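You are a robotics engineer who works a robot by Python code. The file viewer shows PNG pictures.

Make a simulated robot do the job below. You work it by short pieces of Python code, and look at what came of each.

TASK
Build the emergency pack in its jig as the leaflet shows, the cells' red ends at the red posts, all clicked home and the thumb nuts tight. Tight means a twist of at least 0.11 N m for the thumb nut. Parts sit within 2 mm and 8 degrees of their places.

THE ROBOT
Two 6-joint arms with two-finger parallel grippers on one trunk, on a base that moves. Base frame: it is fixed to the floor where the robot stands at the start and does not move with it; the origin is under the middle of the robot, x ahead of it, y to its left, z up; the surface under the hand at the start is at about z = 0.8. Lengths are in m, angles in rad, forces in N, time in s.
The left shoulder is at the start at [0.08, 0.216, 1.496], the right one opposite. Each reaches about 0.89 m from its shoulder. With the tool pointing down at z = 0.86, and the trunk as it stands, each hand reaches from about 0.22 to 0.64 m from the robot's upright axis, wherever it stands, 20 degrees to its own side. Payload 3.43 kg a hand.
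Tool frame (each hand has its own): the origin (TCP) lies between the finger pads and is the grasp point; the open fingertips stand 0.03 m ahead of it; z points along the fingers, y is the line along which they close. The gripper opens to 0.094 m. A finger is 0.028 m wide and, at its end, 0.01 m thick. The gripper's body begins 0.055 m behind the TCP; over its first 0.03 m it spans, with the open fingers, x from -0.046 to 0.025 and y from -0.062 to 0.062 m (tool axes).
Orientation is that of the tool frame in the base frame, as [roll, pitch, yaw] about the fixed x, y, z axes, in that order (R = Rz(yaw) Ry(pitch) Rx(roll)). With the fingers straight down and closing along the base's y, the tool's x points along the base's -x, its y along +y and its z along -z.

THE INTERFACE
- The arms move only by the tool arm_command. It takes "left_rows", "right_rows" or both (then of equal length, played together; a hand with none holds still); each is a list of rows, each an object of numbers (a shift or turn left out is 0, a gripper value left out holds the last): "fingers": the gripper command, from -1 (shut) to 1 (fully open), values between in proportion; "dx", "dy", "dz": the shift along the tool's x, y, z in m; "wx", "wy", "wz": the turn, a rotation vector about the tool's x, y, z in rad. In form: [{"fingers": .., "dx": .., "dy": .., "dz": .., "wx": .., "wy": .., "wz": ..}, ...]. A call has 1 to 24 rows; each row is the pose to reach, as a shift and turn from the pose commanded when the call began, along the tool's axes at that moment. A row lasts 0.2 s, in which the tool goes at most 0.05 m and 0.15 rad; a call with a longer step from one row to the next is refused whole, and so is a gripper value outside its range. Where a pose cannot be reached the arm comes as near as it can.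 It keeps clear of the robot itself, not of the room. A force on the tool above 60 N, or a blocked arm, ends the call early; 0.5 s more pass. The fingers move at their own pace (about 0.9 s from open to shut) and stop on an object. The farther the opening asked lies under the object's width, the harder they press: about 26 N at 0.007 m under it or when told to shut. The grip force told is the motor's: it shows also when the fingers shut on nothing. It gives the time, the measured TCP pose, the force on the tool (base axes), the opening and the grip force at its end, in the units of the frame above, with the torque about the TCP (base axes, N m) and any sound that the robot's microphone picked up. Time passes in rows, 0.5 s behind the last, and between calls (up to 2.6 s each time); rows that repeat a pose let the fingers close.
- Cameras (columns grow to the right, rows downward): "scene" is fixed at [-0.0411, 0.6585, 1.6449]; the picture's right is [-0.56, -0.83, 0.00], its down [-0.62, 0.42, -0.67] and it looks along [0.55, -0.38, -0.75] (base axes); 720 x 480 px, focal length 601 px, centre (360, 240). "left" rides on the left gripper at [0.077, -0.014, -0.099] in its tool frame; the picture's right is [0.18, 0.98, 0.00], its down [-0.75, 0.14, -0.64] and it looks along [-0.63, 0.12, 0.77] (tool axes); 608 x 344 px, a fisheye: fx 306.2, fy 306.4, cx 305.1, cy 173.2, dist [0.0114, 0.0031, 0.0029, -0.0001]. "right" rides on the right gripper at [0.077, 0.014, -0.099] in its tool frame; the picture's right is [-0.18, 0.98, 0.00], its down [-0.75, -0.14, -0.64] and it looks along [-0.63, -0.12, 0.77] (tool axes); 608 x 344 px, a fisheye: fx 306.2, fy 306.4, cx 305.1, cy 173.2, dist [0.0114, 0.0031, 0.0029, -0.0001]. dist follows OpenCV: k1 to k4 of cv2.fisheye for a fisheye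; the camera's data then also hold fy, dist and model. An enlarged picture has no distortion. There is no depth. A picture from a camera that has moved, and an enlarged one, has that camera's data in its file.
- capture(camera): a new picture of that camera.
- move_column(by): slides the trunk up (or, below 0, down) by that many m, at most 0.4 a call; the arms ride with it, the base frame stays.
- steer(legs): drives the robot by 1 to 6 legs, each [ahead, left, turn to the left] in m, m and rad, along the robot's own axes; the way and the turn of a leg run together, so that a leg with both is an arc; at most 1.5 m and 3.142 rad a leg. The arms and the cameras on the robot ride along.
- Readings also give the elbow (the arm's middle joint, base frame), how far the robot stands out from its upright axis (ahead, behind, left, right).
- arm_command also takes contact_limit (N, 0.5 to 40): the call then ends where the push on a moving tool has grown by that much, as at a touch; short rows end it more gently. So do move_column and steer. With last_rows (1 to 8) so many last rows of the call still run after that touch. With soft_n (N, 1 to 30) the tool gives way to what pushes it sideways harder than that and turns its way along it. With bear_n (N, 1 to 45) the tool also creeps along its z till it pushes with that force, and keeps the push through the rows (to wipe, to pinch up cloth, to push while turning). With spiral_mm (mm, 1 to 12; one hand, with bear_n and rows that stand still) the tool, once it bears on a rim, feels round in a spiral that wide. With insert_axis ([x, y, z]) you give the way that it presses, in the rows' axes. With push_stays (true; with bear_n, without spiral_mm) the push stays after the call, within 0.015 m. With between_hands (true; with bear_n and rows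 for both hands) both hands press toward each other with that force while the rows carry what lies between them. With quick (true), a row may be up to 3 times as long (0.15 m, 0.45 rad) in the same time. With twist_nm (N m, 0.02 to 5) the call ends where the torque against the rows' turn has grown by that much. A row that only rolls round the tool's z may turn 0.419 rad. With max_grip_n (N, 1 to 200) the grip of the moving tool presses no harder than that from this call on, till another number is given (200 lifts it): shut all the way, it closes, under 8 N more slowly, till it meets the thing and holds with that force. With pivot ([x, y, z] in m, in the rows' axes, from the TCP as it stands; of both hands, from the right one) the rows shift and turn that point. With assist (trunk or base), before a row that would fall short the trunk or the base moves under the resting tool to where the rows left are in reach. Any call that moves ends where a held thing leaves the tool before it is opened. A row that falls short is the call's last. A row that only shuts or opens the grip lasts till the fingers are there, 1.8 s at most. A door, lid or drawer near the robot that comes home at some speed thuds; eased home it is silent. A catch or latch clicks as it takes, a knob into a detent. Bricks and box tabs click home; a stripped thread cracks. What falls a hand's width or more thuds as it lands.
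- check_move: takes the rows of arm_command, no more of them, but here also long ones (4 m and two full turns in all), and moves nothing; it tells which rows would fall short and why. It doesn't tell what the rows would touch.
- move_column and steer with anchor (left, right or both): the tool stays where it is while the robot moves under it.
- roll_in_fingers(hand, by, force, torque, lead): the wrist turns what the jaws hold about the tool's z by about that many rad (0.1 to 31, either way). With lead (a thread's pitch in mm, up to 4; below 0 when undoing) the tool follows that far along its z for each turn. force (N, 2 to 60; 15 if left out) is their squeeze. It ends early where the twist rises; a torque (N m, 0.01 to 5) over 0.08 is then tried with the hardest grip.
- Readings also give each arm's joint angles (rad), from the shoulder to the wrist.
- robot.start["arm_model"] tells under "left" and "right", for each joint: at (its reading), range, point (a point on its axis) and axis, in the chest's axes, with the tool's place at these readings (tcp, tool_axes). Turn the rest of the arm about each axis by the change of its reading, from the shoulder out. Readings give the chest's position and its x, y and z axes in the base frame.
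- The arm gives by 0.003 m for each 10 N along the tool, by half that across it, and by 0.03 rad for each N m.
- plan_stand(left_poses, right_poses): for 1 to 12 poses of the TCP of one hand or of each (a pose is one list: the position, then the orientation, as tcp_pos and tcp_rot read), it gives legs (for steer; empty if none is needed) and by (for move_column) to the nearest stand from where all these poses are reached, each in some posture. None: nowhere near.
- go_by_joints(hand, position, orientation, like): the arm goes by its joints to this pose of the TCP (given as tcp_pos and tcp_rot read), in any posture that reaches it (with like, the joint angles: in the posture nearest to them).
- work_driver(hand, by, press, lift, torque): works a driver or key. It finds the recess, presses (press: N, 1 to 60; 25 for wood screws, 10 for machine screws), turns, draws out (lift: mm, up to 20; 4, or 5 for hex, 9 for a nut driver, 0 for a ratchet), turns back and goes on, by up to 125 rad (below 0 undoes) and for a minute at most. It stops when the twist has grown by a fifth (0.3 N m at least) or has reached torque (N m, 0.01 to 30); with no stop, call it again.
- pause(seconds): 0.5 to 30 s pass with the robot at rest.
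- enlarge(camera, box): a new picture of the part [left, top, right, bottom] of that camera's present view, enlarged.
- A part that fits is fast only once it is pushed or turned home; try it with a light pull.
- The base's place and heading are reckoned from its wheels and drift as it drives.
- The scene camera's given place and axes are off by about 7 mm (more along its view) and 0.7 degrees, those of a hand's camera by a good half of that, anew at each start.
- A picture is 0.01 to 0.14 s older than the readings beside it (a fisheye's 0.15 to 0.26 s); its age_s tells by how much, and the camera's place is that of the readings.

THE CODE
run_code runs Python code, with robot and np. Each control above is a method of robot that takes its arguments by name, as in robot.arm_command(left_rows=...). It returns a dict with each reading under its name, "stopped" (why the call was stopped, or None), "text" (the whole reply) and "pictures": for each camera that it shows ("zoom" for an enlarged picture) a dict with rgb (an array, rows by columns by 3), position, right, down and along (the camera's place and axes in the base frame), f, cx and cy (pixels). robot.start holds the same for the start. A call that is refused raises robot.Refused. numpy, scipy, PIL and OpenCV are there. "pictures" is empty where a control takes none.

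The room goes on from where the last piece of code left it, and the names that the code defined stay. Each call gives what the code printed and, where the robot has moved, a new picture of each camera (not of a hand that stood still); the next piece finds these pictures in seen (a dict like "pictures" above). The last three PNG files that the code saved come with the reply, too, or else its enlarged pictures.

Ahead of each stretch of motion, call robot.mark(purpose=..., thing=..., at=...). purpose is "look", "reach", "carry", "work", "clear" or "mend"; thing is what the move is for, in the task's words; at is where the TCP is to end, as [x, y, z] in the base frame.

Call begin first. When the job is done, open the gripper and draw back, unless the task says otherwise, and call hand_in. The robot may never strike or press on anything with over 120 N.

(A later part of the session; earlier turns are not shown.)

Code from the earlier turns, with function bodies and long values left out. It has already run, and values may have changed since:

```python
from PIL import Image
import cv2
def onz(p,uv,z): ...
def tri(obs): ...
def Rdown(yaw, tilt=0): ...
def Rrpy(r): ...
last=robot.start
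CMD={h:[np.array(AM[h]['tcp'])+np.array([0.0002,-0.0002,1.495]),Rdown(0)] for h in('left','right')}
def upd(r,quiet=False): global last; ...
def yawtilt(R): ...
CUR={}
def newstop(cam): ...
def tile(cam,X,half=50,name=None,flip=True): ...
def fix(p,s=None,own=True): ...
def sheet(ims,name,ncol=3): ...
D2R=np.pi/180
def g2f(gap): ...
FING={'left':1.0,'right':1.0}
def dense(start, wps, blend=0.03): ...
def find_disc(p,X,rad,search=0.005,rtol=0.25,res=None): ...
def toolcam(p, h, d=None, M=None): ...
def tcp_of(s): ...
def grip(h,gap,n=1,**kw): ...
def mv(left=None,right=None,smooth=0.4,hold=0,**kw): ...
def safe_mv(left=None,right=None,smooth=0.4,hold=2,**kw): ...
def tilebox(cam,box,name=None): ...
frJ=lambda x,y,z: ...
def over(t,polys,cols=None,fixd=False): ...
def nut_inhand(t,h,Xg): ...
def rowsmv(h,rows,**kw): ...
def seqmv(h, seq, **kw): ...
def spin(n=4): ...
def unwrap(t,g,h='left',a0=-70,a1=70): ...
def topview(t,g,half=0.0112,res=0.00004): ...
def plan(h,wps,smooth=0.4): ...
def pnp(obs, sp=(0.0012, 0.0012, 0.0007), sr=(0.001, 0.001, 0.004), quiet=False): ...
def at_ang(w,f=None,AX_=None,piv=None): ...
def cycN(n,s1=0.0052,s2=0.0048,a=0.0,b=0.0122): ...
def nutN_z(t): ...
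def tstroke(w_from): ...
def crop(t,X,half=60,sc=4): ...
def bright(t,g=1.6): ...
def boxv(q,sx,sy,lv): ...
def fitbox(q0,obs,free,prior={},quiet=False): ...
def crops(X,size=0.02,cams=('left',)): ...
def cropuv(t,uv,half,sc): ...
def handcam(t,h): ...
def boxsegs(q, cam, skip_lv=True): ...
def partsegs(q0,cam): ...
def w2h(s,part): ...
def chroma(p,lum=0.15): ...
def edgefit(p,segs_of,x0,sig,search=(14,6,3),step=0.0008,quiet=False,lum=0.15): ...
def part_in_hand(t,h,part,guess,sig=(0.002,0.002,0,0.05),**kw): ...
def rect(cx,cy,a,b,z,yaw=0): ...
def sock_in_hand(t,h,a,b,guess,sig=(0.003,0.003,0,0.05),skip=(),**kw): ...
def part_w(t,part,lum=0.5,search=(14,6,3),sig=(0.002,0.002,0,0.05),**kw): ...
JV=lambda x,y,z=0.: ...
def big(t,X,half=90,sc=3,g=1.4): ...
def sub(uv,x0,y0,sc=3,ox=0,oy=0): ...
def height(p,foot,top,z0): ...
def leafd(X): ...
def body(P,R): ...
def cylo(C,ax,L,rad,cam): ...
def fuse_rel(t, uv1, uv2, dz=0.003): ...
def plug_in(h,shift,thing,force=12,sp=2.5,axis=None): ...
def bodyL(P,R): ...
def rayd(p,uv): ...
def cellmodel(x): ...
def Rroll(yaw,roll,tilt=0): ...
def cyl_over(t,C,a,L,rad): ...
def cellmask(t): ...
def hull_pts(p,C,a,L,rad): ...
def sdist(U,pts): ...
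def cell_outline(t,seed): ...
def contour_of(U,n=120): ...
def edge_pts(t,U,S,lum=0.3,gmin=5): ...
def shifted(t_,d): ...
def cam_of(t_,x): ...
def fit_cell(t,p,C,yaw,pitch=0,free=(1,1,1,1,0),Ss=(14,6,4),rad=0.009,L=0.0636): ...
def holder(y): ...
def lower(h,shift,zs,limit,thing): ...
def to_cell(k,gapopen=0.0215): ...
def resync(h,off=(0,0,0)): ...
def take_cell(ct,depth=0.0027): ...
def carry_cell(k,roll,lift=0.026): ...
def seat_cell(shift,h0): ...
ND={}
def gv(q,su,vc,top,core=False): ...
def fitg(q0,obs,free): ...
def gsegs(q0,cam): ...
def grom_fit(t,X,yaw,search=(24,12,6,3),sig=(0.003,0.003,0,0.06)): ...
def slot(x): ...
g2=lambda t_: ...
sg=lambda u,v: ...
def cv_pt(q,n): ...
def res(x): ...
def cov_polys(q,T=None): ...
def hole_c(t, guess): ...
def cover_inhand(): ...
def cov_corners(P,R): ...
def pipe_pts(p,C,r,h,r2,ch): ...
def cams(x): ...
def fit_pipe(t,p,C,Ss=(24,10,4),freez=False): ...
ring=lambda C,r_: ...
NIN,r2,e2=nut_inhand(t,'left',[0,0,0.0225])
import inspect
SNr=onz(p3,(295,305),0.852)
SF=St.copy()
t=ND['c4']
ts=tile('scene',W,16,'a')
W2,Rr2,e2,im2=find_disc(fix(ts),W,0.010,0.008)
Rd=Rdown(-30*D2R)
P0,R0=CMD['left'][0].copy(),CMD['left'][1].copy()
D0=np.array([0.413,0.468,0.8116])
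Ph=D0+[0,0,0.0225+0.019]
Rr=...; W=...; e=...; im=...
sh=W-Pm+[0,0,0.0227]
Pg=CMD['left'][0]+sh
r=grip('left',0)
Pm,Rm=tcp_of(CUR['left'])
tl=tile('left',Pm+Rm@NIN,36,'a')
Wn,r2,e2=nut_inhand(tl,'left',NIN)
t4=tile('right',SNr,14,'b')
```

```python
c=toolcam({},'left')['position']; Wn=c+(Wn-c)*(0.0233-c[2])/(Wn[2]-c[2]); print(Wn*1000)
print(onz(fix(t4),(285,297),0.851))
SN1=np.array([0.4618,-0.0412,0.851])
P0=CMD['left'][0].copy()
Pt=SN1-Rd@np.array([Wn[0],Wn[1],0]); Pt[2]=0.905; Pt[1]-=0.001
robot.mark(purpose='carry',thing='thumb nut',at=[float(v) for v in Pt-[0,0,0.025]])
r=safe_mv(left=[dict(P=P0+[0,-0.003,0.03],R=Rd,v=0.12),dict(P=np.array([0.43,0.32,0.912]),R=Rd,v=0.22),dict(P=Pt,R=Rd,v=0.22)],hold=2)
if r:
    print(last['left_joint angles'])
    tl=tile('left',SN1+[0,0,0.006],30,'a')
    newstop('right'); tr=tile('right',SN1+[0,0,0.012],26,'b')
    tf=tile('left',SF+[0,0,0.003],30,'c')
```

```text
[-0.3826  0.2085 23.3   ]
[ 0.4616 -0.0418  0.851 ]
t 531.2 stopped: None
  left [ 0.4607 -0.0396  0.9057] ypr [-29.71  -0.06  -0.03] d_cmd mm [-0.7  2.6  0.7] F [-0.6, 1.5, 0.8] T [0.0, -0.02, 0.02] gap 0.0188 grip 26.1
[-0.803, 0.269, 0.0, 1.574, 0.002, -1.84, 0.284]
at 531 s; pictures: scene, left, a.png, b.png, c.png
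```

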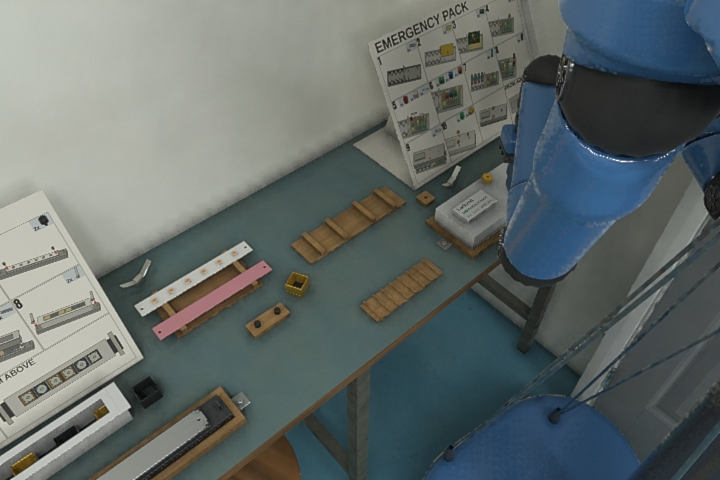

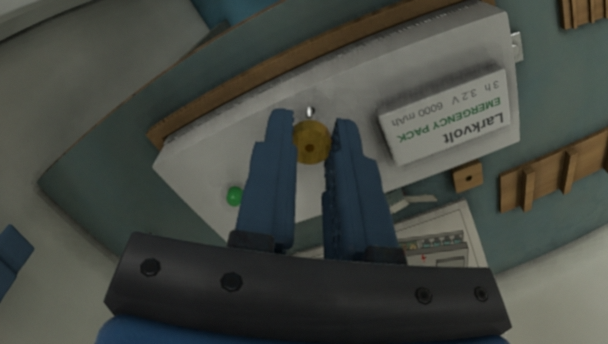

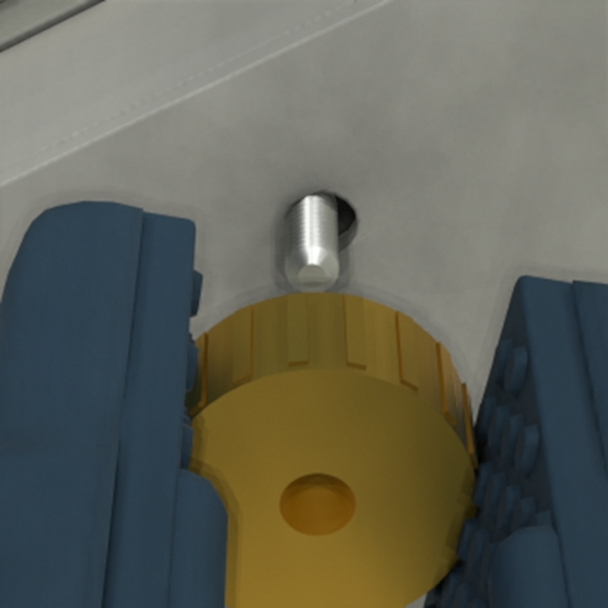

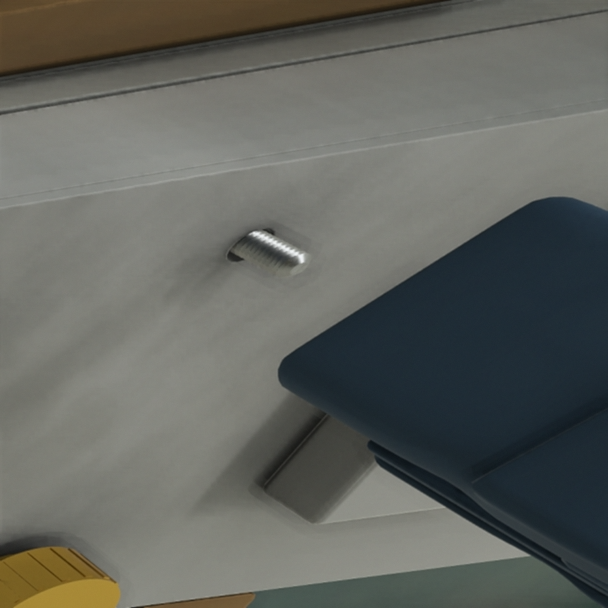

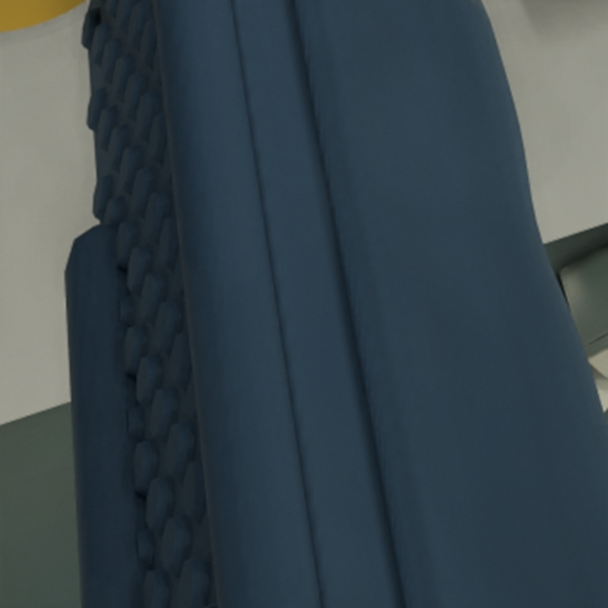

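```python
pL,pR=fix(tl),fix(tr)
X,e=tri([(pL,(312,276)),(pR,(298,269))]); print('tri',X,e)
Pm,Rm=tcp_of(CUR['left']); print('tcp',Pm,yawtilt(Rm))
t2=tile('left',Pm+Rm@Wn,36); W5,r2,e2=nut_inhand(t2,'left',Wn); print(W5*1000,r2,e2)
Nb=Pm+Rm@(Wn+[0,0,0.012])
for z in(0.850,0.851,0.852):
    St=onz(pL,(312,276),z); print(z,St,onz(pR,(298,269),z),'shift',(St-Nb)*1000,'tool',Rm.T@(St-Pm)*1000)
print(last['left_tcp_pos'],last['left_tcp_rot'])
```

```text
tri [ 0.4623 -0.0409  0.8506] [array([-1.8, -7. ]), array([-1.3,  3.8])]
tcp [ 0.4603 -0.0398  0.9065] [-29.6652  -0.1714  -0.1002]
[-1.1514  0.2456 24.263 ] 0.009987960142502235 0.00032743128998753305
0.85 [ 0.4633 -0.041   0.85  ] [ 0.4621 -0.0403  0.85  ] shift [  2.4592  -1.1366 -21.1653] tool [-3.0188  0.475  56.4729]
0.851 [ 0.4627 -0.0409  0.851 ] [ 0.4615 -0.0417  0.851 ] shift [  1.9151  -0.9565 -20.1653] tool [-2.4598  0.3604 55.4714]
0.852 [ 0.4622 -0.0407  0.852 ] [ 0.4609 -0.0431  0.852 ] shift [  1.371   -0.7764 -19.1653] tool [-1.9008  0.2459 54.4699]
[0.4607, -0.0396, 0.9057] [-3.141, 0.001, 2.623]
at 531 s; pictures: 983_zoom.png
```

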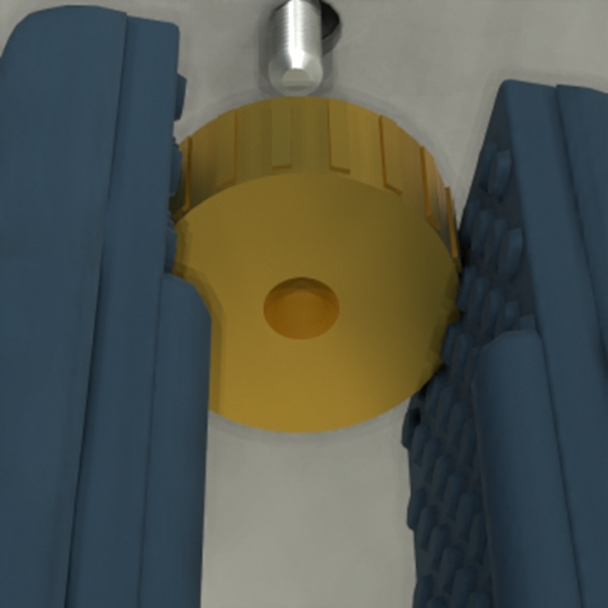

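```python
sh=np.array([0.0018,-0.0009,0]); SN1=np.array([0.4625,-0.0409,0.851])
r=lower('left',sh,[5,10,15,18,20,22,24,26,28,30],3.5,'thumb nut')
Pm,Rm=tcp_of(CUR['left']); print('tcp',Pm,'nut axis',Pm+Rm@Wn)
tl2=tile('left',Pm+Rm@Wn,40,'a'); newstop('right'); tr2=tile('right',SN1,16,'b')
```

```text
t 533.0 stopped: stopped in row 6 (left hand): the force on the tool changed by as much as was asked; the commanded pose now lies on the row's line, as far along as the tool got
  left [ 0.4627 -0.0424  0.8873] ypr [-29.71  -0.06  -0.03] d_cmd mm [0. 0. 0.] F [-0.5, 0.1, 0.7] T [0.02, -0.01, 0.01] gap 0.0188 grip 26.0
tcp [ 0.4631 -0.0425  0.8877] nut axis [ 0.4635 -0.0426  0.8644]
at 533 s; pictures: scene, left, a.png, b.png
```

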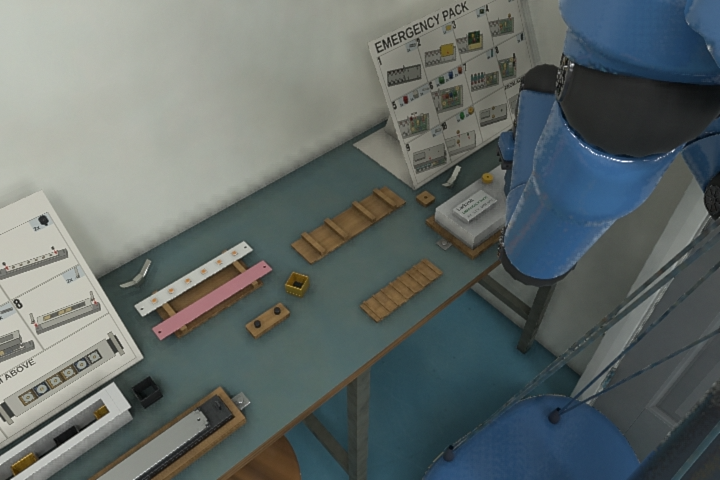

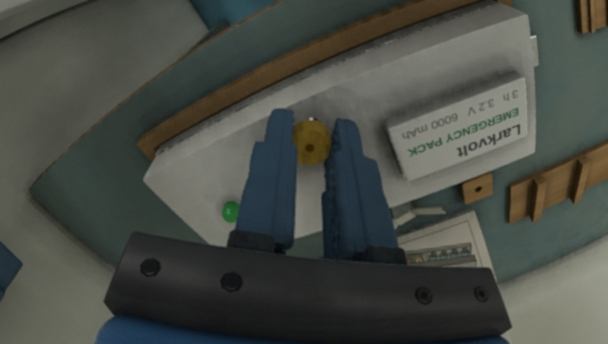

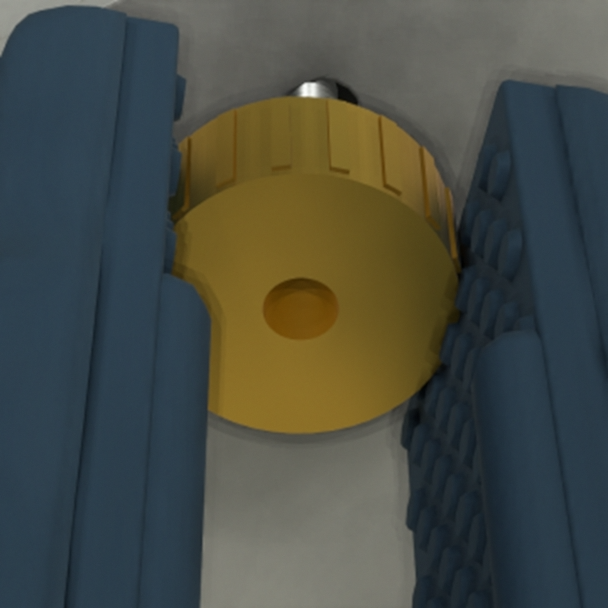

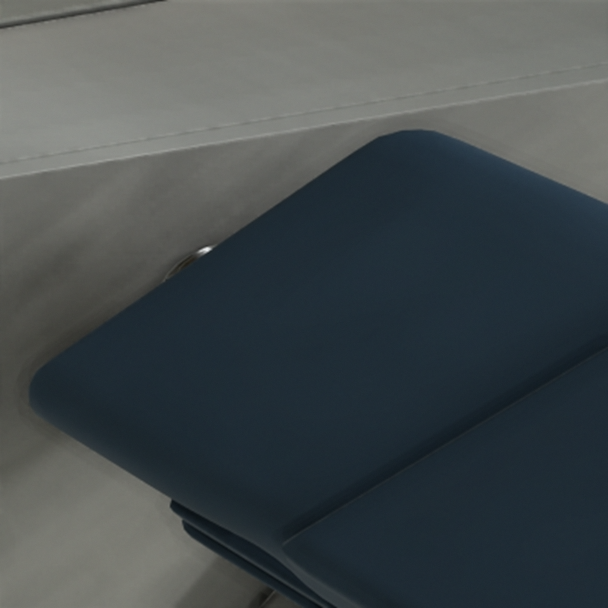

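```python
p2=fix(tl2)
a=onz(pL,(314,193),0.8425); b=onz(p2,(315,81),0.8425); print(a,b,(b-a)*1000)
a2=onz(pL,(357,216),0.8425); b2=onz(p2,(358,102),0.8425); print(a2,b2,(b2-a2)*1000)
St=onz(pL,(312,276),0.851)+(b-a); Nb=Pm+Rm@(Wn+[0,0,0.012]); print('stud',St,'nut',Nb,(St-Nb)*1000)
im=over(tl2,[ring(St-[0,0,0.0085],0.002),ring(St,0.001),ring(np.array([Nb[0],Nb[1],0.8425]),0.002)],[(255,0,255),(255,0,255),(0,255,0)])
Image.fromarray(cv2.resize(im[20:240,200:420],(660,660),interpolation=cv2.INTER_CUBIC)).save('a.png')
print(r['text'])
```

```text
[ 0.4605 -0.0399  0.8425] [ 0.4603 -0.0404  0.8425] [-0.2035 -0.4795  0.    ]
[ 0.4635 -0.0374  0.8425] [ 0.4629 -0.0381  0.8425] [-0.5899 -0.6778  0.    ]
stud [ 0.4625 -0.0413  0.851 ] nut [ 0.4636 -0.0426  0.8524] [-1.0392  1.2464 -1.3541]
t: 533.0
left_tcp_pos: [0.4627, -0.0424, 0.8873]
left_tcp_rot: [-3.141, 0.001, 2.623]
left_force: [-0.5, 0.1, 0.7]
left_torque: [0.02, -0.01, 0.01]
left_finger_gap: 0.0188
left_gripper_force: 26.0
left_joint angles: [-0.803, 0.271, 0.0, 1.513, 0.002, -1.782, 0.283]
left_elbow: [0.2402, 0.186, 1.0604]
right_tcp_pos: [0.4435, -0.2896, 0.9354]
right_tcp_rot: [-3.141, 0.087, -3.006]
right_force: [-0.6, 0.3, 0.2]
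right_torque: [-0.01, 0.04, 0.03]
right_finger_gap: 0.0305
right_gripper_force: 0.0
right_joint angles: [0.476, -0.075, 0.0, 2.093, 0.052, -1.944, -0.588]
right_elbow: [0.1593, -0.152, 1.0378]
left joints allow a turn about the tool's z of: [3.142, -2.618]
trunk travel left (down, up): [-0.732, 0.108]
robot x, y, heading: [0.0707, 0.0615, -0.0]
stands out: [0.447, 0.381, 0.368, 0.41]
chest position: [0.0692, 0.0665, 1.4006]
chest axes: [[1.0, 0.0018, -0.0001], [-0.0018, 1.0, 0.0001], [0.0001, -0.0001, 1.0]]
stops so far: 1
stopped in row 6 (left hand): the force on the tool changed by as much as was asked; the commanded pose now lies on the row's line, as far along as the tool got
at 533 s; pictures: a.png
```

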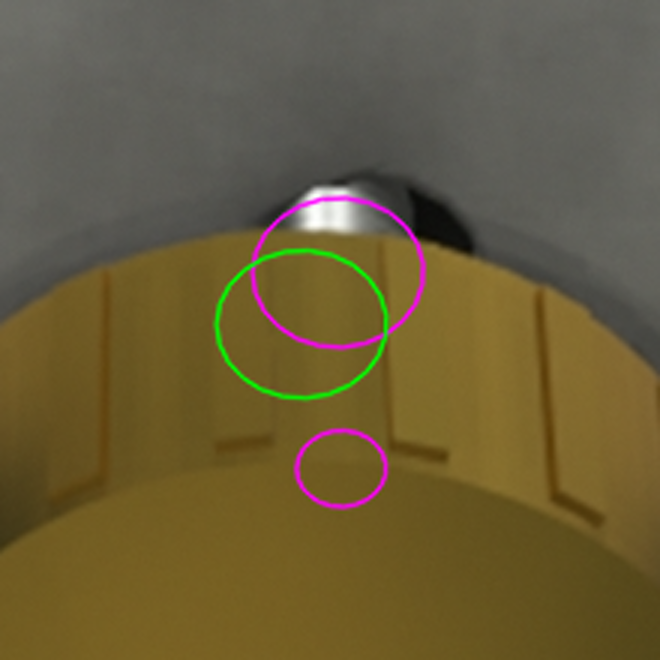

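```python
r=plug_in('left',np.array([-0.0012,0.0018,0]),'thumb nut',force=8,sp=2)
Pm,Rm=tcp_of(CUR['left'])
tl2=tile('left',Pm+Rm@Wn,40,'a'); Wn2,r2,e2=nut_inhand(tl2,'left',Wn); print('tcp',Pm,'nut',Wn2*1000,Pm+Rm@Wn2, Pm+Rm@Wn)
newstop('right'); tr2=tile('right',SN1,16,'b')
```

```text
t 533.7 stopped: None
  left [ 0.461  -0.0413  0.8876] ypr [-29.71  -0.06  -0.03] d_cmd mm [-0.5 -0.7  0.3] F [-0.1, 0.1, -0.8] T [0.0, 0.03, 0.05] gap 0.0188 grip 26.5
t 550.8 stopped: None
  left [ 0.4584 -0.0394  0.8794] ypr [-31.95  -0.23  -0.15] d_cmd mm [-3.1  1.2 -7.9] F [-2.4, 0.9, 7.5] T [-0.04, 0.0, -0.03] gap 0.0185 grip 26.4
   | the left tool went since the first touch: [-0.0021, 0.0009, -0.0025]
   mean force, tool axes [-1.33 -1.25 -7.47]
tcp [ 0.4582 -0.0405  0.879 ] nut [-2.8405  0.0978 22.0852] [ 0.4607 -0.0419  0.8569] [ 0.4587 -0.0405  0.8557]
at 551 s; pictures: scene, left, a.png, b.png
```

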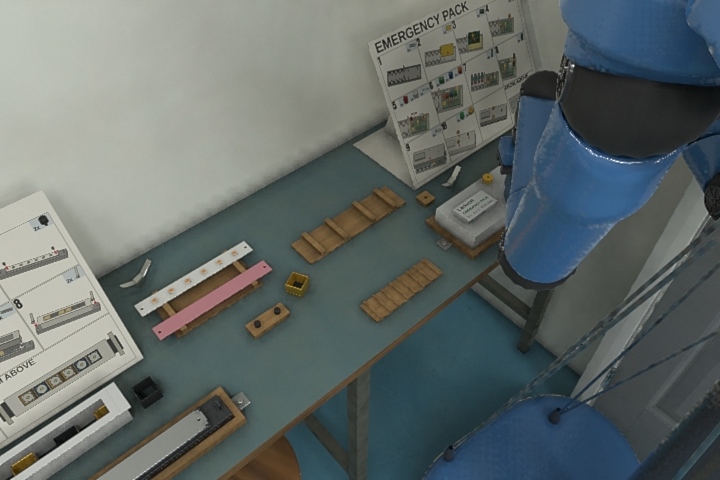

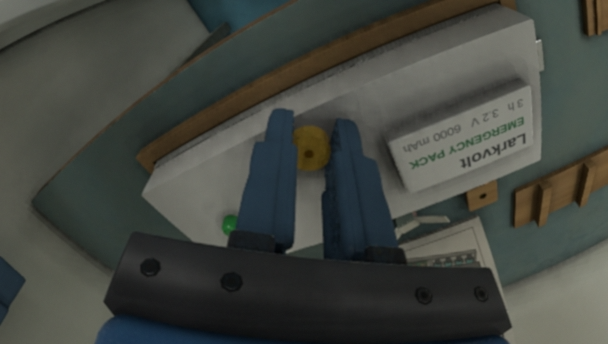

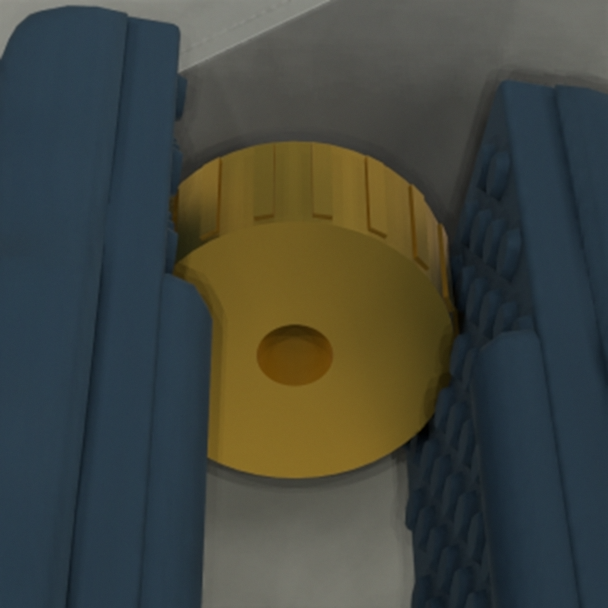

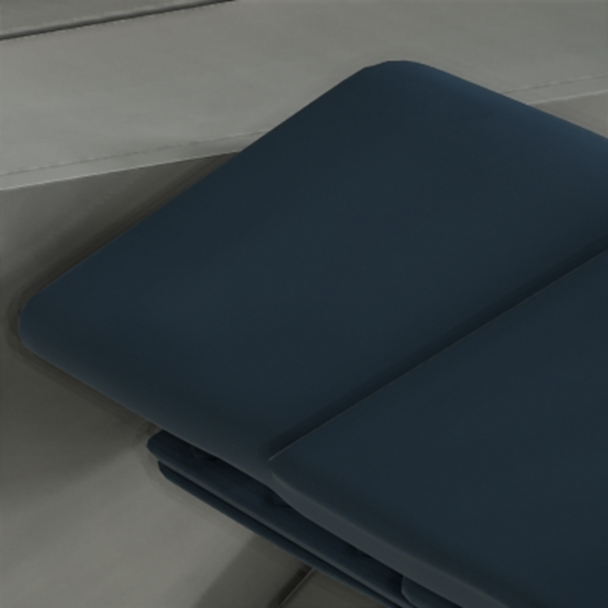

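```python
robot.mark(purpose='work',thing='thumb nut',at=[0.461,-0.0415,0.880])
f=g2f(0.027)
r=rowsmv('left',[dict(fingers=f,dz=-0.0015),dict(fingers=f,dz=-0.003),dict(fingers=f,dx=-0.003,dz=-0.003),dict(fingers=f,dx=-0.003,dz=-0.003)])
resync('left'); newstop('left'); Pm,Rm=tcp_of(CUR['left'])
tl2=tile('left',Pm+Rm@Wn,40,'a'); Wn2,r2,e2=nut_inhand(tl2,'left',Wn); print('tcp',Pm,'nut',Wn2*1000,Pm+Rm@Wn2,r2,e2)
```

```text
t 551.6 stopped: None
  left [ 0.4625 -0.0405  0.8781] ypr [-31.03  -0.17  -0.15] d_cmd mm [ 1.5  0.4 -4.3] F [0.3, -0.4, 1.3] T [0.01, -0.03, 0.01] gap 0.0265 grip 0.1
tcp [ 0.4605 -0.041   0.8782] nut [-0.8536 -0.0297 19.8575] [ 0.4612 -0.0415  0.8583] 0.01037461493075478 0.00012250726284556297
at 552 s; pictures: scene, left, a.png
```

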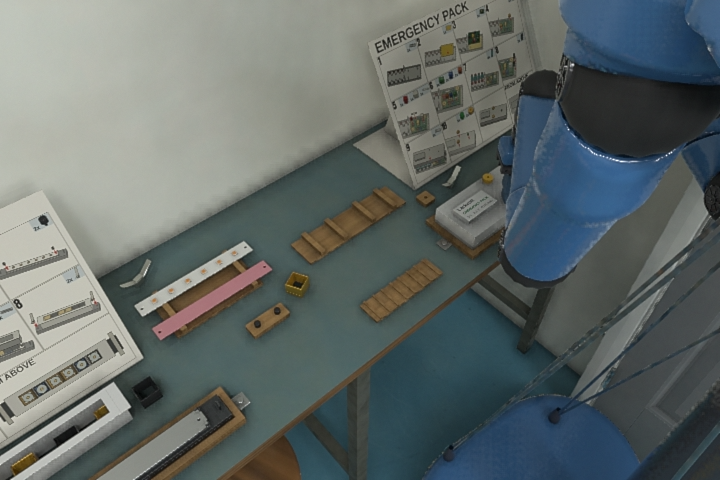

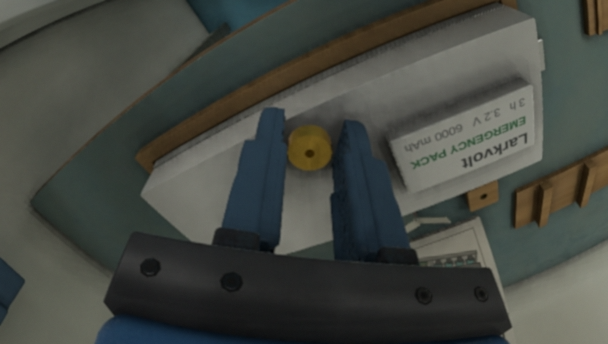

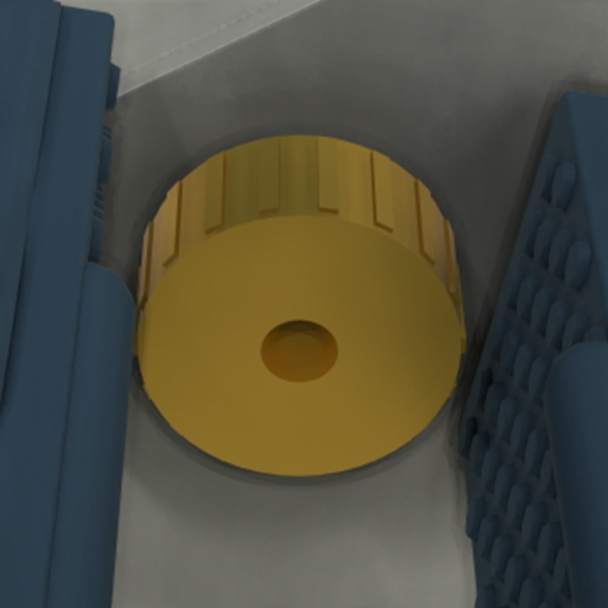

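```python
robot.mark(purpose='work',thing='thumb nut',at=[0.4615,-0.0415,0.877])
r=rowsmv('left',[dict(dx=-0.0013,dz=-0.0025)])
r=robot.roll_in_fingers(hand='left',by=30,force=15,torque=0.16,lead=0.7)
CMD['left']=[np.array(r['left_tcp_pos']),Rrpy(r['left_tcp_rot'])]; upd(r); print(last['left_joint angles'])
FING['left']=g2f(last['left_finger_gap'])
newstop('left'); Pm,Rm=tcp_of(CUR['left'])
tl2=tile('left',SN1+[0,0,0.003],40,'a'); Wn3,r2,e2=nut_inhand(tl2,'left',Rm.T@(SN1+[0,0,0.003]-Pm)); print('tcp',Pm,'nut',Wn3*1000,Pm+Rm@Wn3,e2)
newstop('right'); tr2=tile('right',SN1,16,'b')
```

```text
t 552.2 stopped: None
  left [ 0.4614 -0.043   0.8804] ypr [-31.03  -0.23  -0.15] d_cmd mm [-2.2 -1.8 -0.2] F [-0.7, -0.2, 0.2] T [0.0, 0.01, -0.02] gap 0.0265 grip 0.0
t 621.0 stopped: None
  left [ 0.4611 -0.0409  0.8786] ypr [168.03   0.     0.38] d_cmd mm [0. 0. 0.] F [0.8, 0.9, -0.1] T [0.03, -0.03, 0.0] gap 0.0299 grip 0.1
   | fingers rolled: 21.642
   | strokes: 8
[-0.801, 0.262, 0.0, 1.503, 0.005, -1.759, -2.55]
tcp [ 0.461  -0.04    0.8805] nut [-0.5756  0.1031 24.2532] [ 0.4604 -0.0402  0.8563] 6.845674239326588e-05
at 621 s; pictures: scene, left, a.png, b.png
```

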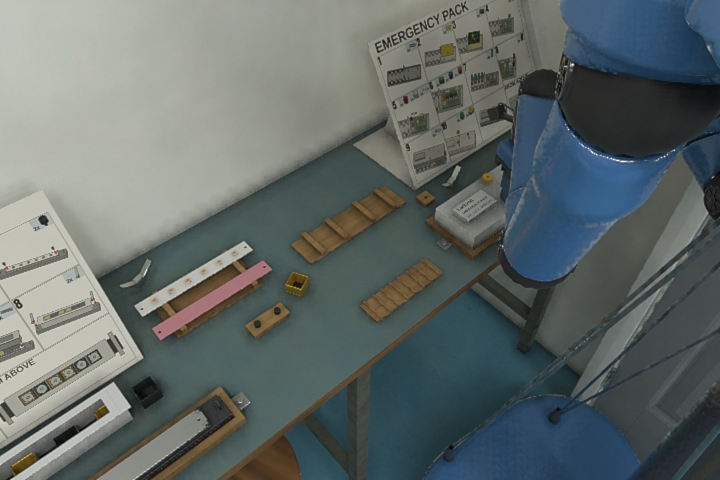

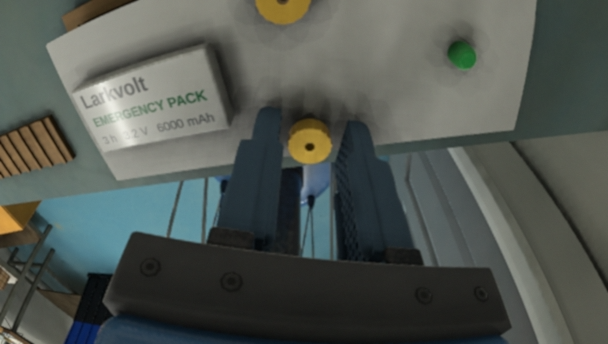

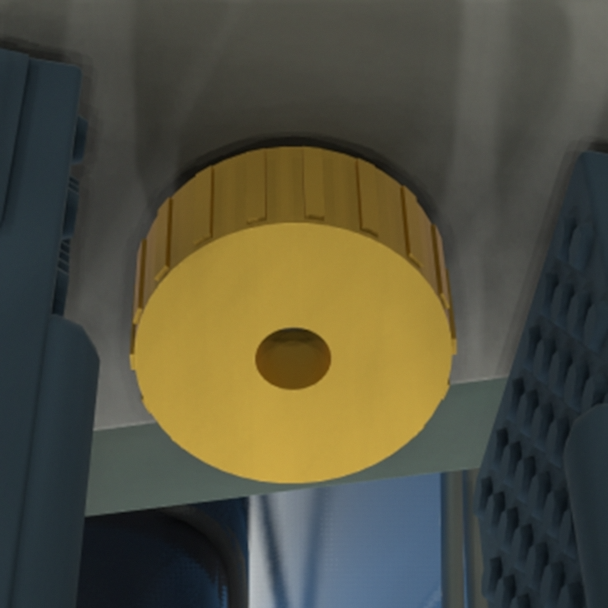

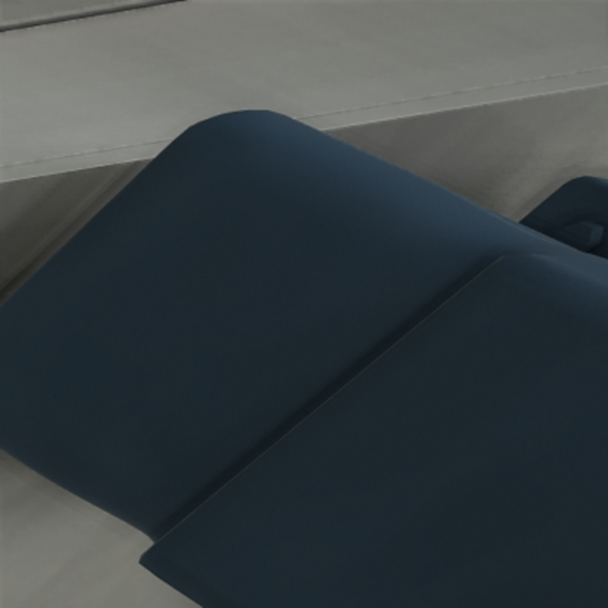

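```python
robot.mark(purpose='work',thing='thumb nut',at=[0.461,-0.041,0.878])
r=robot.roll_in_fingers(hand='left',by=12,force=15,torque=0.16,lead=0.7)
CMD['left']=[np.array(r['left_tcp_pos']),Rrpy(r['left_tcp_rot'])]; upd(r); print(last['left_joint angles'])
FING['left']=g2f(last['left_finger_gap'])
newstop('left'); Pm,Rm=tcp_of(CUR['left'])
tl2=tile('left',SN1+[0,0,0.003],40,'a'); Wn3,r2,e2=nut_inhand(tl2,'left',Rm.T@(SN1+[0,0,0.003]-Pm)); print('tcp',Pm,'nut',Wn3*1000,Pm+Rm@Wn3,e2)
newstop('right'); tr2=tile('right',SN1,16,'b')
```

```text
t 675.7 stopped: the twist at the wrist rose to the torque asked for
  left [ 0.4612 -0.0418  0.8781] ypr [-94.23  -0.52  -0.26] d_cmd mm [0. 0. 0.] F [1.0, -0.3, -0.7] T [-0.03, 0.0, -0.01] gap 0.0308 grip 0.1
   | fingers rolled: 7.697
   | strokes: 7
   | stopped: the twist at the wrist rose to the torque asked for
[-0.799, 0.262, 0.0, 1.496, 0.01, -1.754, -0.845]
tcp [ 0.4609 -0.0406  0.8772] nut [-0.5512 -0.083  22.9715] [ 0.4607 -0.0414  0.8543] 6.63480384171825e-05
at 676 s; pictures: scene, left, a.png, b.png
```

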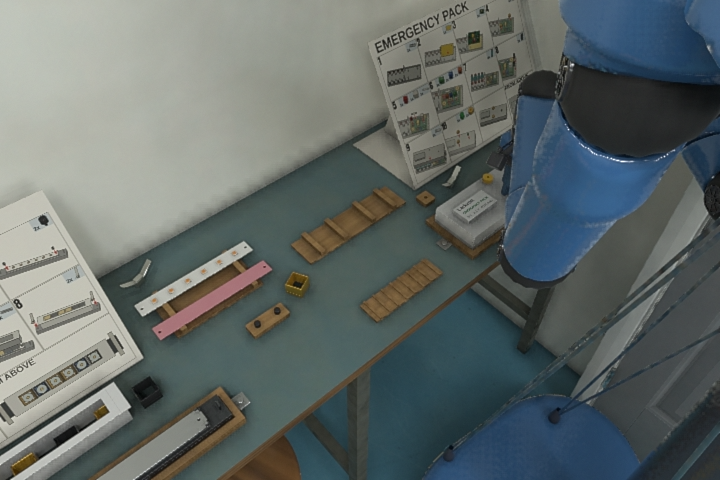

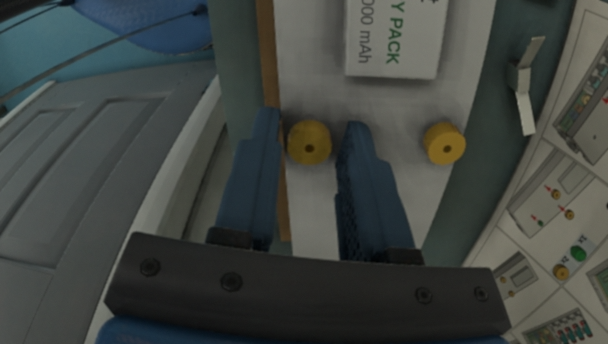

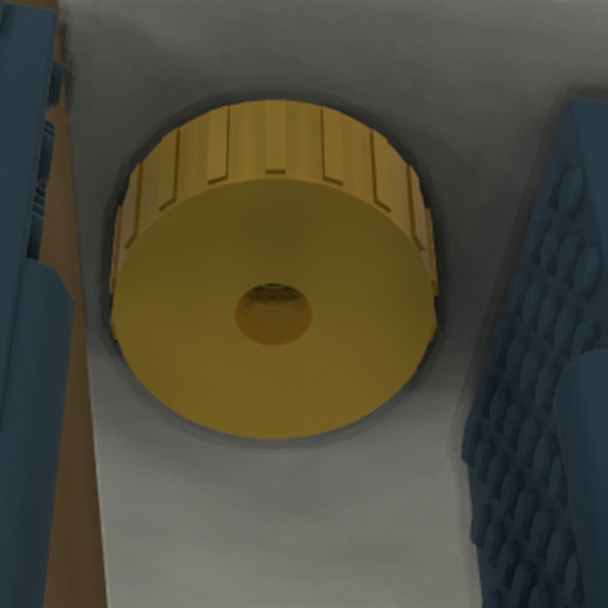

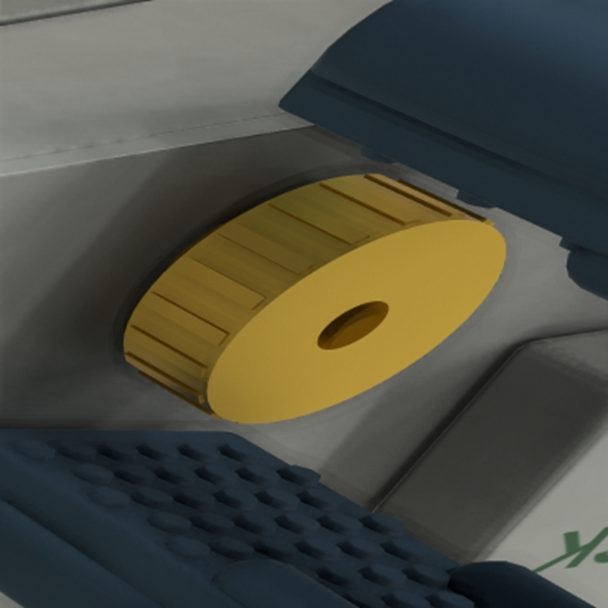

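```python
tN=tile('left',SN1+[0,0,0.003],30); tF=tile('left',SF+[0,0,0.003],30,'a')
def top(t,X):
    p=fix(t); W,rr,e,im=find_disc(p,X,0.0024,0.004); W2,r2,e2,im2=find_disc(p,W,0.01007,0.001)
    c=p['position']; return W2,c+(W2-c)*0.01007/r2,r2,e2,im2,p
zz=0.8545
a=top(tN,np.array([0.4607,-0.0414,zz])); b=top(tF,np.array([0.5285,-0.0325,zz]))
print('near',a[:4]); print('far',b[:4]); print(np.linalg.norm(a[0]-b[0]))
rN=tile('right',a[0],16); rF=tile('right',b[0],16,'b')
sheet([a[4],b[4]],'d')
im=over(rN,[ring(a[0],0.01007),ring(a[0],0.0024)]); im2=over(rF,[ring(b[0],0.01007),ring(b[0],0.0024)])
sheet([im,im2],'c',2)
```

```text
near (array([ 0.4607, -0.0411,  0.8545]), array([ 0.4606, -0.0404,  0.8554]), np.float64(0.010150799557208033), np.float64(0.00011584758619521015))
far (array([ 0.5288, -0.0325,  0.8545]), array([ 0.5284, -0.0321,  0.8551]), np.float64(0.010119229161864847), np.float64(7.212821982427022e-05))
0.06867606783195902
at 676 s; pictures: b.png, d.png, c.png
```

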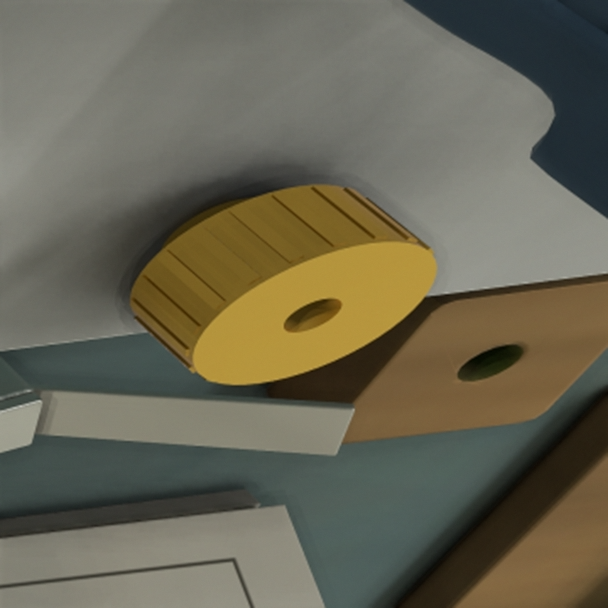

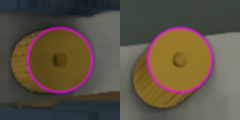

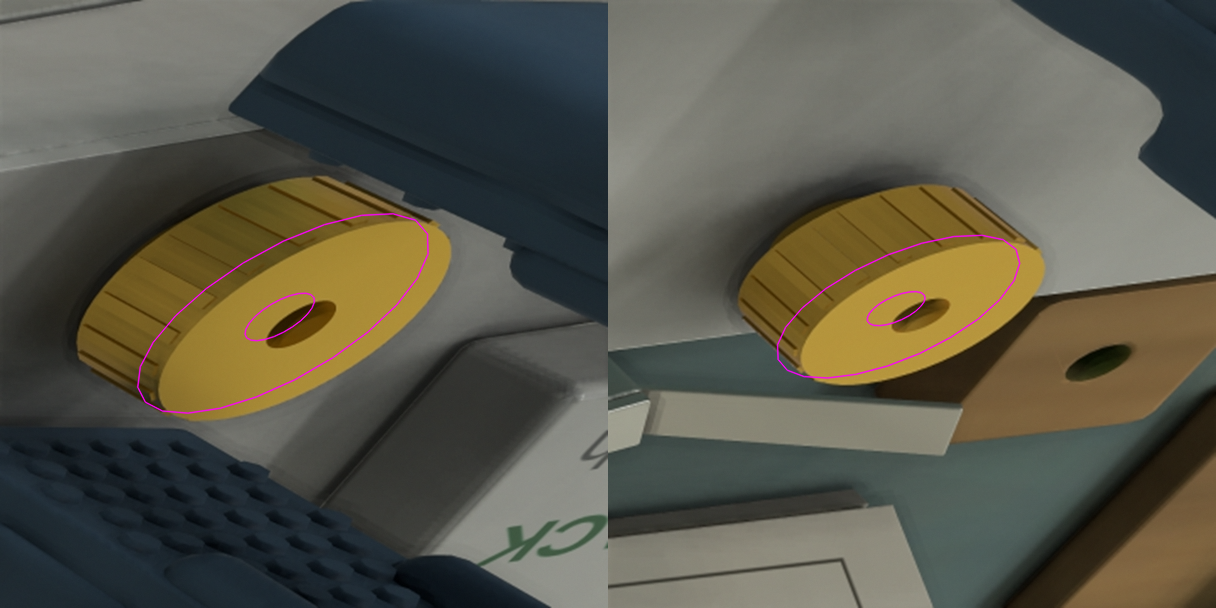

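```python
ACTIVE=['left','right']
P0,R0=CMD['left'][0].copy(),CMD['left'][1].copy()
Pe=np.array([0.45,0.09,0.985])
robot.mark(purpose='clear',thing='emergency pack',at=[float(v) for v in Pe])
r=safe_mv(left=[dict(P=P0+[0,0,0.04],R=R0,v=0.12),dict(P=Pe,R=Rdown(-85*D2R),v=0.18,gap=0.094)],right=[dict(P=CMD['right'][0],R=CMD['right'][1],gap=0.094)],hold=3)
newstop('scene'); tile('scene',frJ(0,40,830),55,'a')
tile('left',frJ(0,40,835),130,'b'); tile('right',frJ(0,20,830),90,'c')
```

```text
NOT MOVED left hand would fall short: row 5, 6, 7, 8, 9, 10, 11 (row 5: joint 5 at its end (1 is at the shoulder); short by 0.011 m and 0.017 rad; the last pose is in reach with the trunk moved by 0.05 m; with assist the robot looks for a place from which the rows are in reach)
at 676 s; pictures: scene, a.png, b.png, c.png
```

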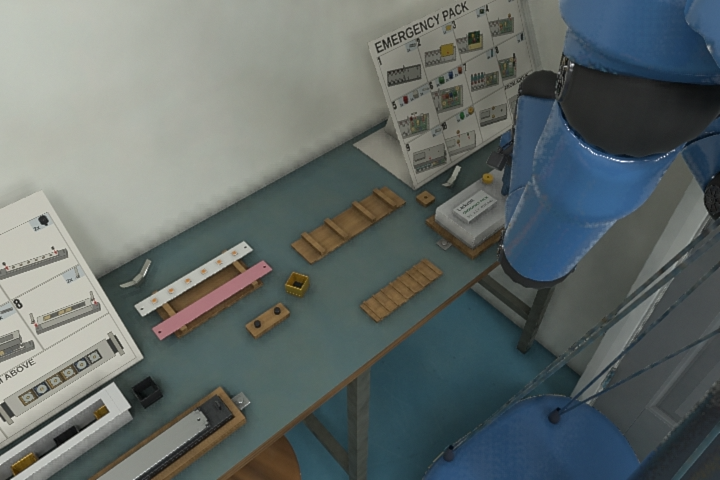

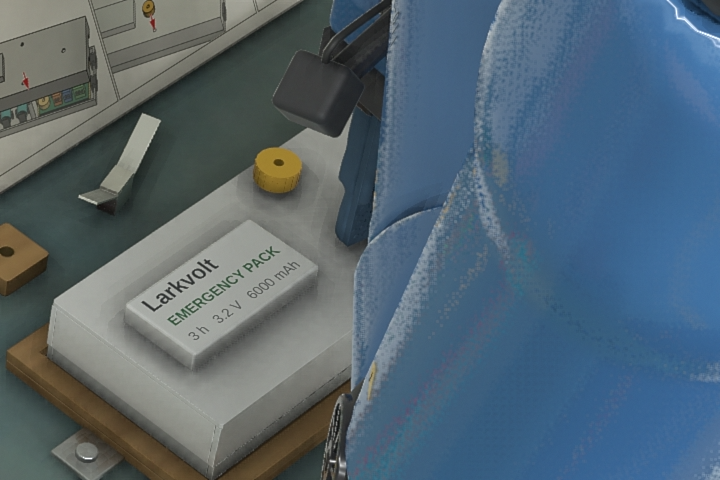

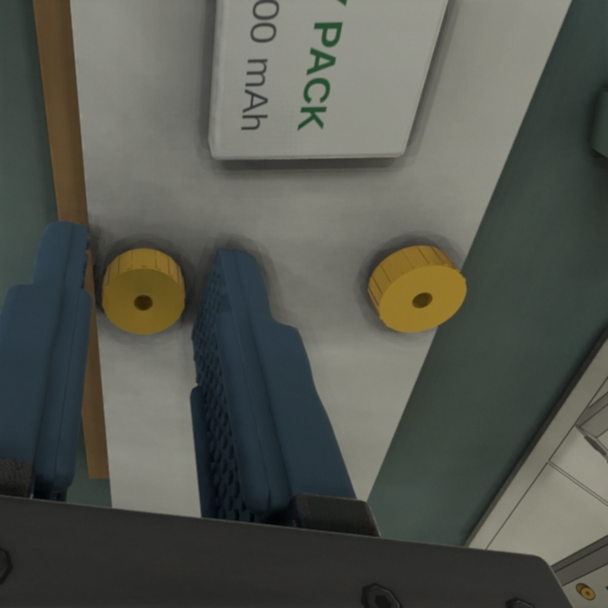

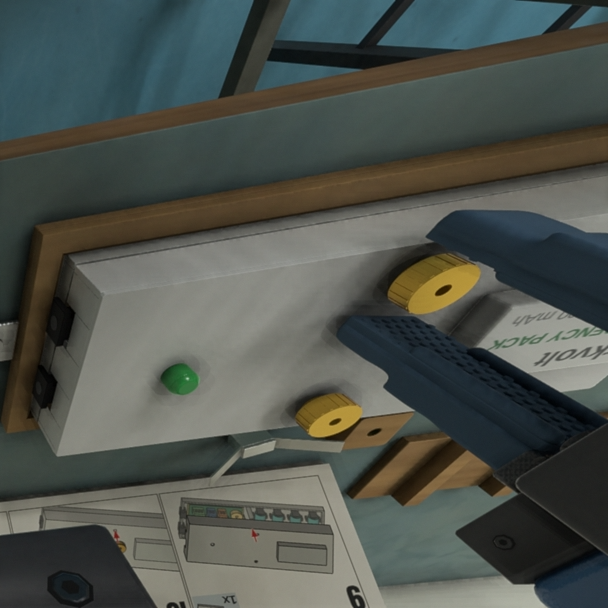

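```python
Pe=np.array([0.52,0.19,0.935])
robot.mark(purpose='clear',thing='emergency pack',at=[float(v) for v in Pe])
r=safe_mv(left=[dict(P=P0+[0,0,0.042],R=R0,v=0.12),dict(P=Pe,R=Rdown(-85*D2R),v=0.18,gap=0.094)],right=[dict(P=CMD['right'][0],R=CMD['right'][1],gap=0.094)],hold=3)
if r:
    newstop('scene'); tile('scene',frJ(0,40,830),55,'a')
    tile('left',frJ(0,40,835),80,'b'); tile('right',frJ(0,20,830),90,'c')
```

```text
t 678.6 stopped: None
  left [0.5197 0.1911 0.934 ] ypr [-84.89   0.     0.09] d_cmd mm [-0.3  1.1 -1. ] F [0.5, 0.4, -0.4] T [0.01, 0.01, 0.02] gap 0.0939 grip 0.1
  right [ 0.446  -0.2905  0.9354] ypr [ 7.77 -4.98  0.03] d_cmd mm [ 1.  -3.5 -1.1] F [-0.2, 0.2, -0.4] T [-0.02, -0.01, -0.01] gap 0.0938 grip 0.0
at 679 s; pictures: scene, right, left, a.png, b.png, c.png
```

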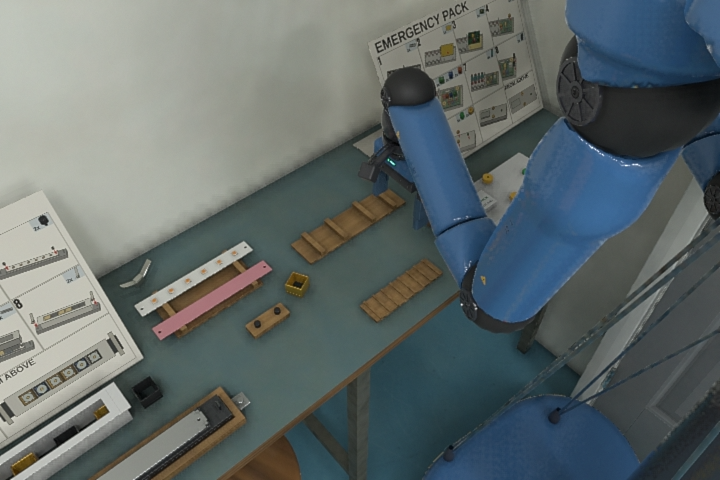

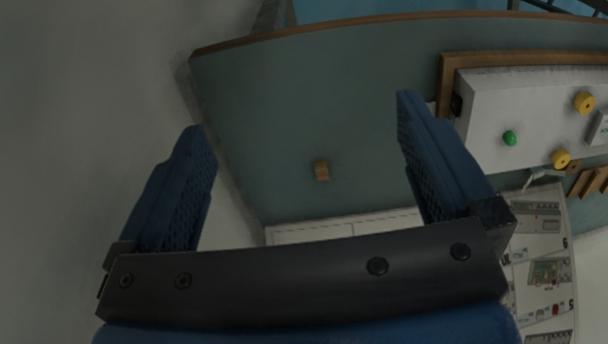

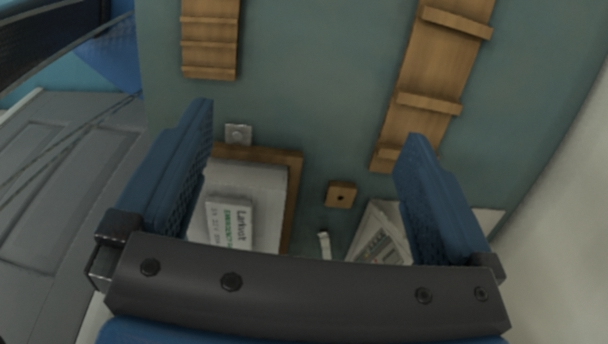

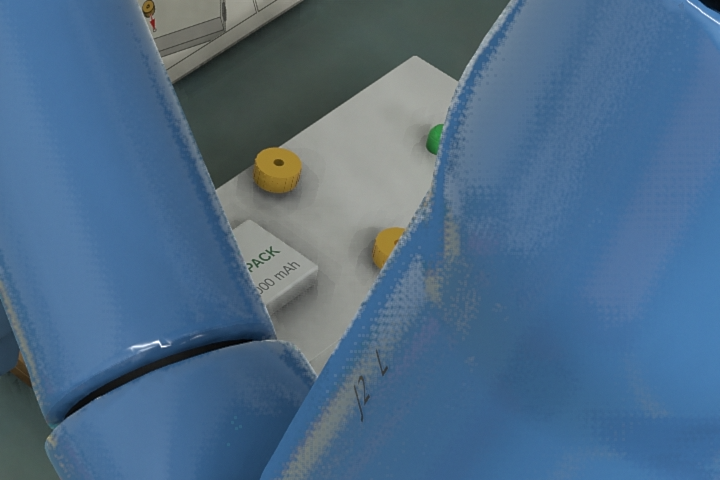

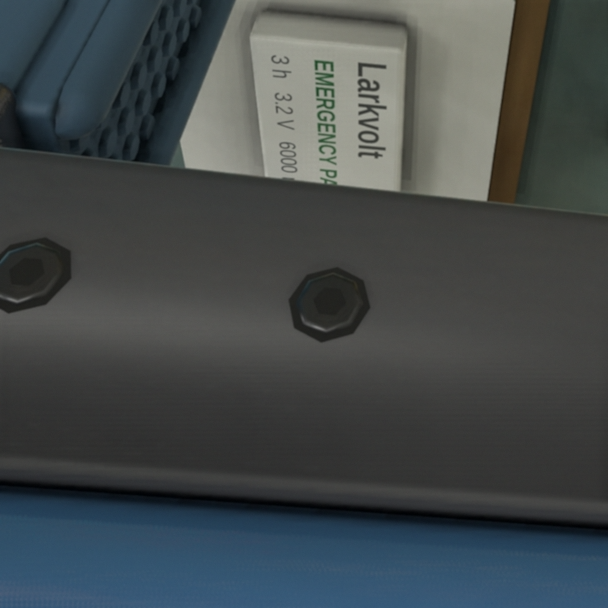

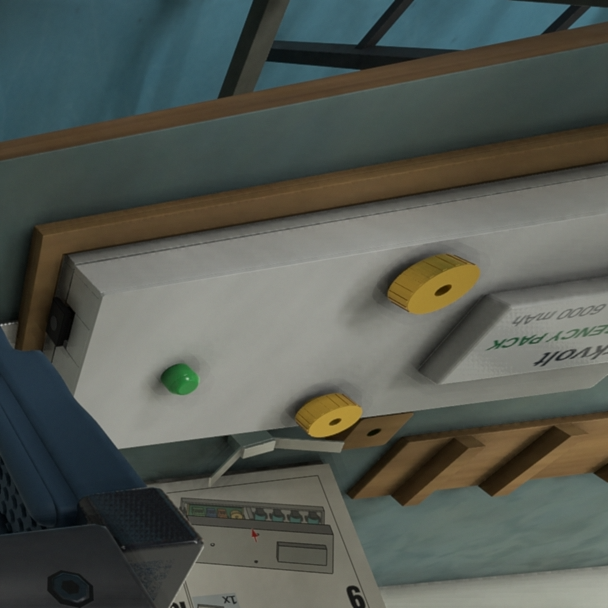

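```python
t1=tilebox('right',[430,50,500,120]); t2=tilebox('right',[538,45,608,115]); t3=tilebox('left',[225,140,310,225])
sheet([bright(t1['rgb']) if False else np.clip(t1['rgb']*1.6,0,255).astype(np.uint8),np.clip(t2['rgb']*1.6,0,255).astype(np.uint8),np.clip(t3['rgb']*1.4,0,255).astype(np.uint8)],'a',3)
t4=tilebox('scene',[445,70,555,160]); Image.fromarray(t4['rgb']).save('b.png')
t5=tilebox('scene',[420,0,550,90]); Image.fromarray(t5['rgb']).save('c.png')
```

```text
at 679 s; pictures: a.png, b.png, c.png
```

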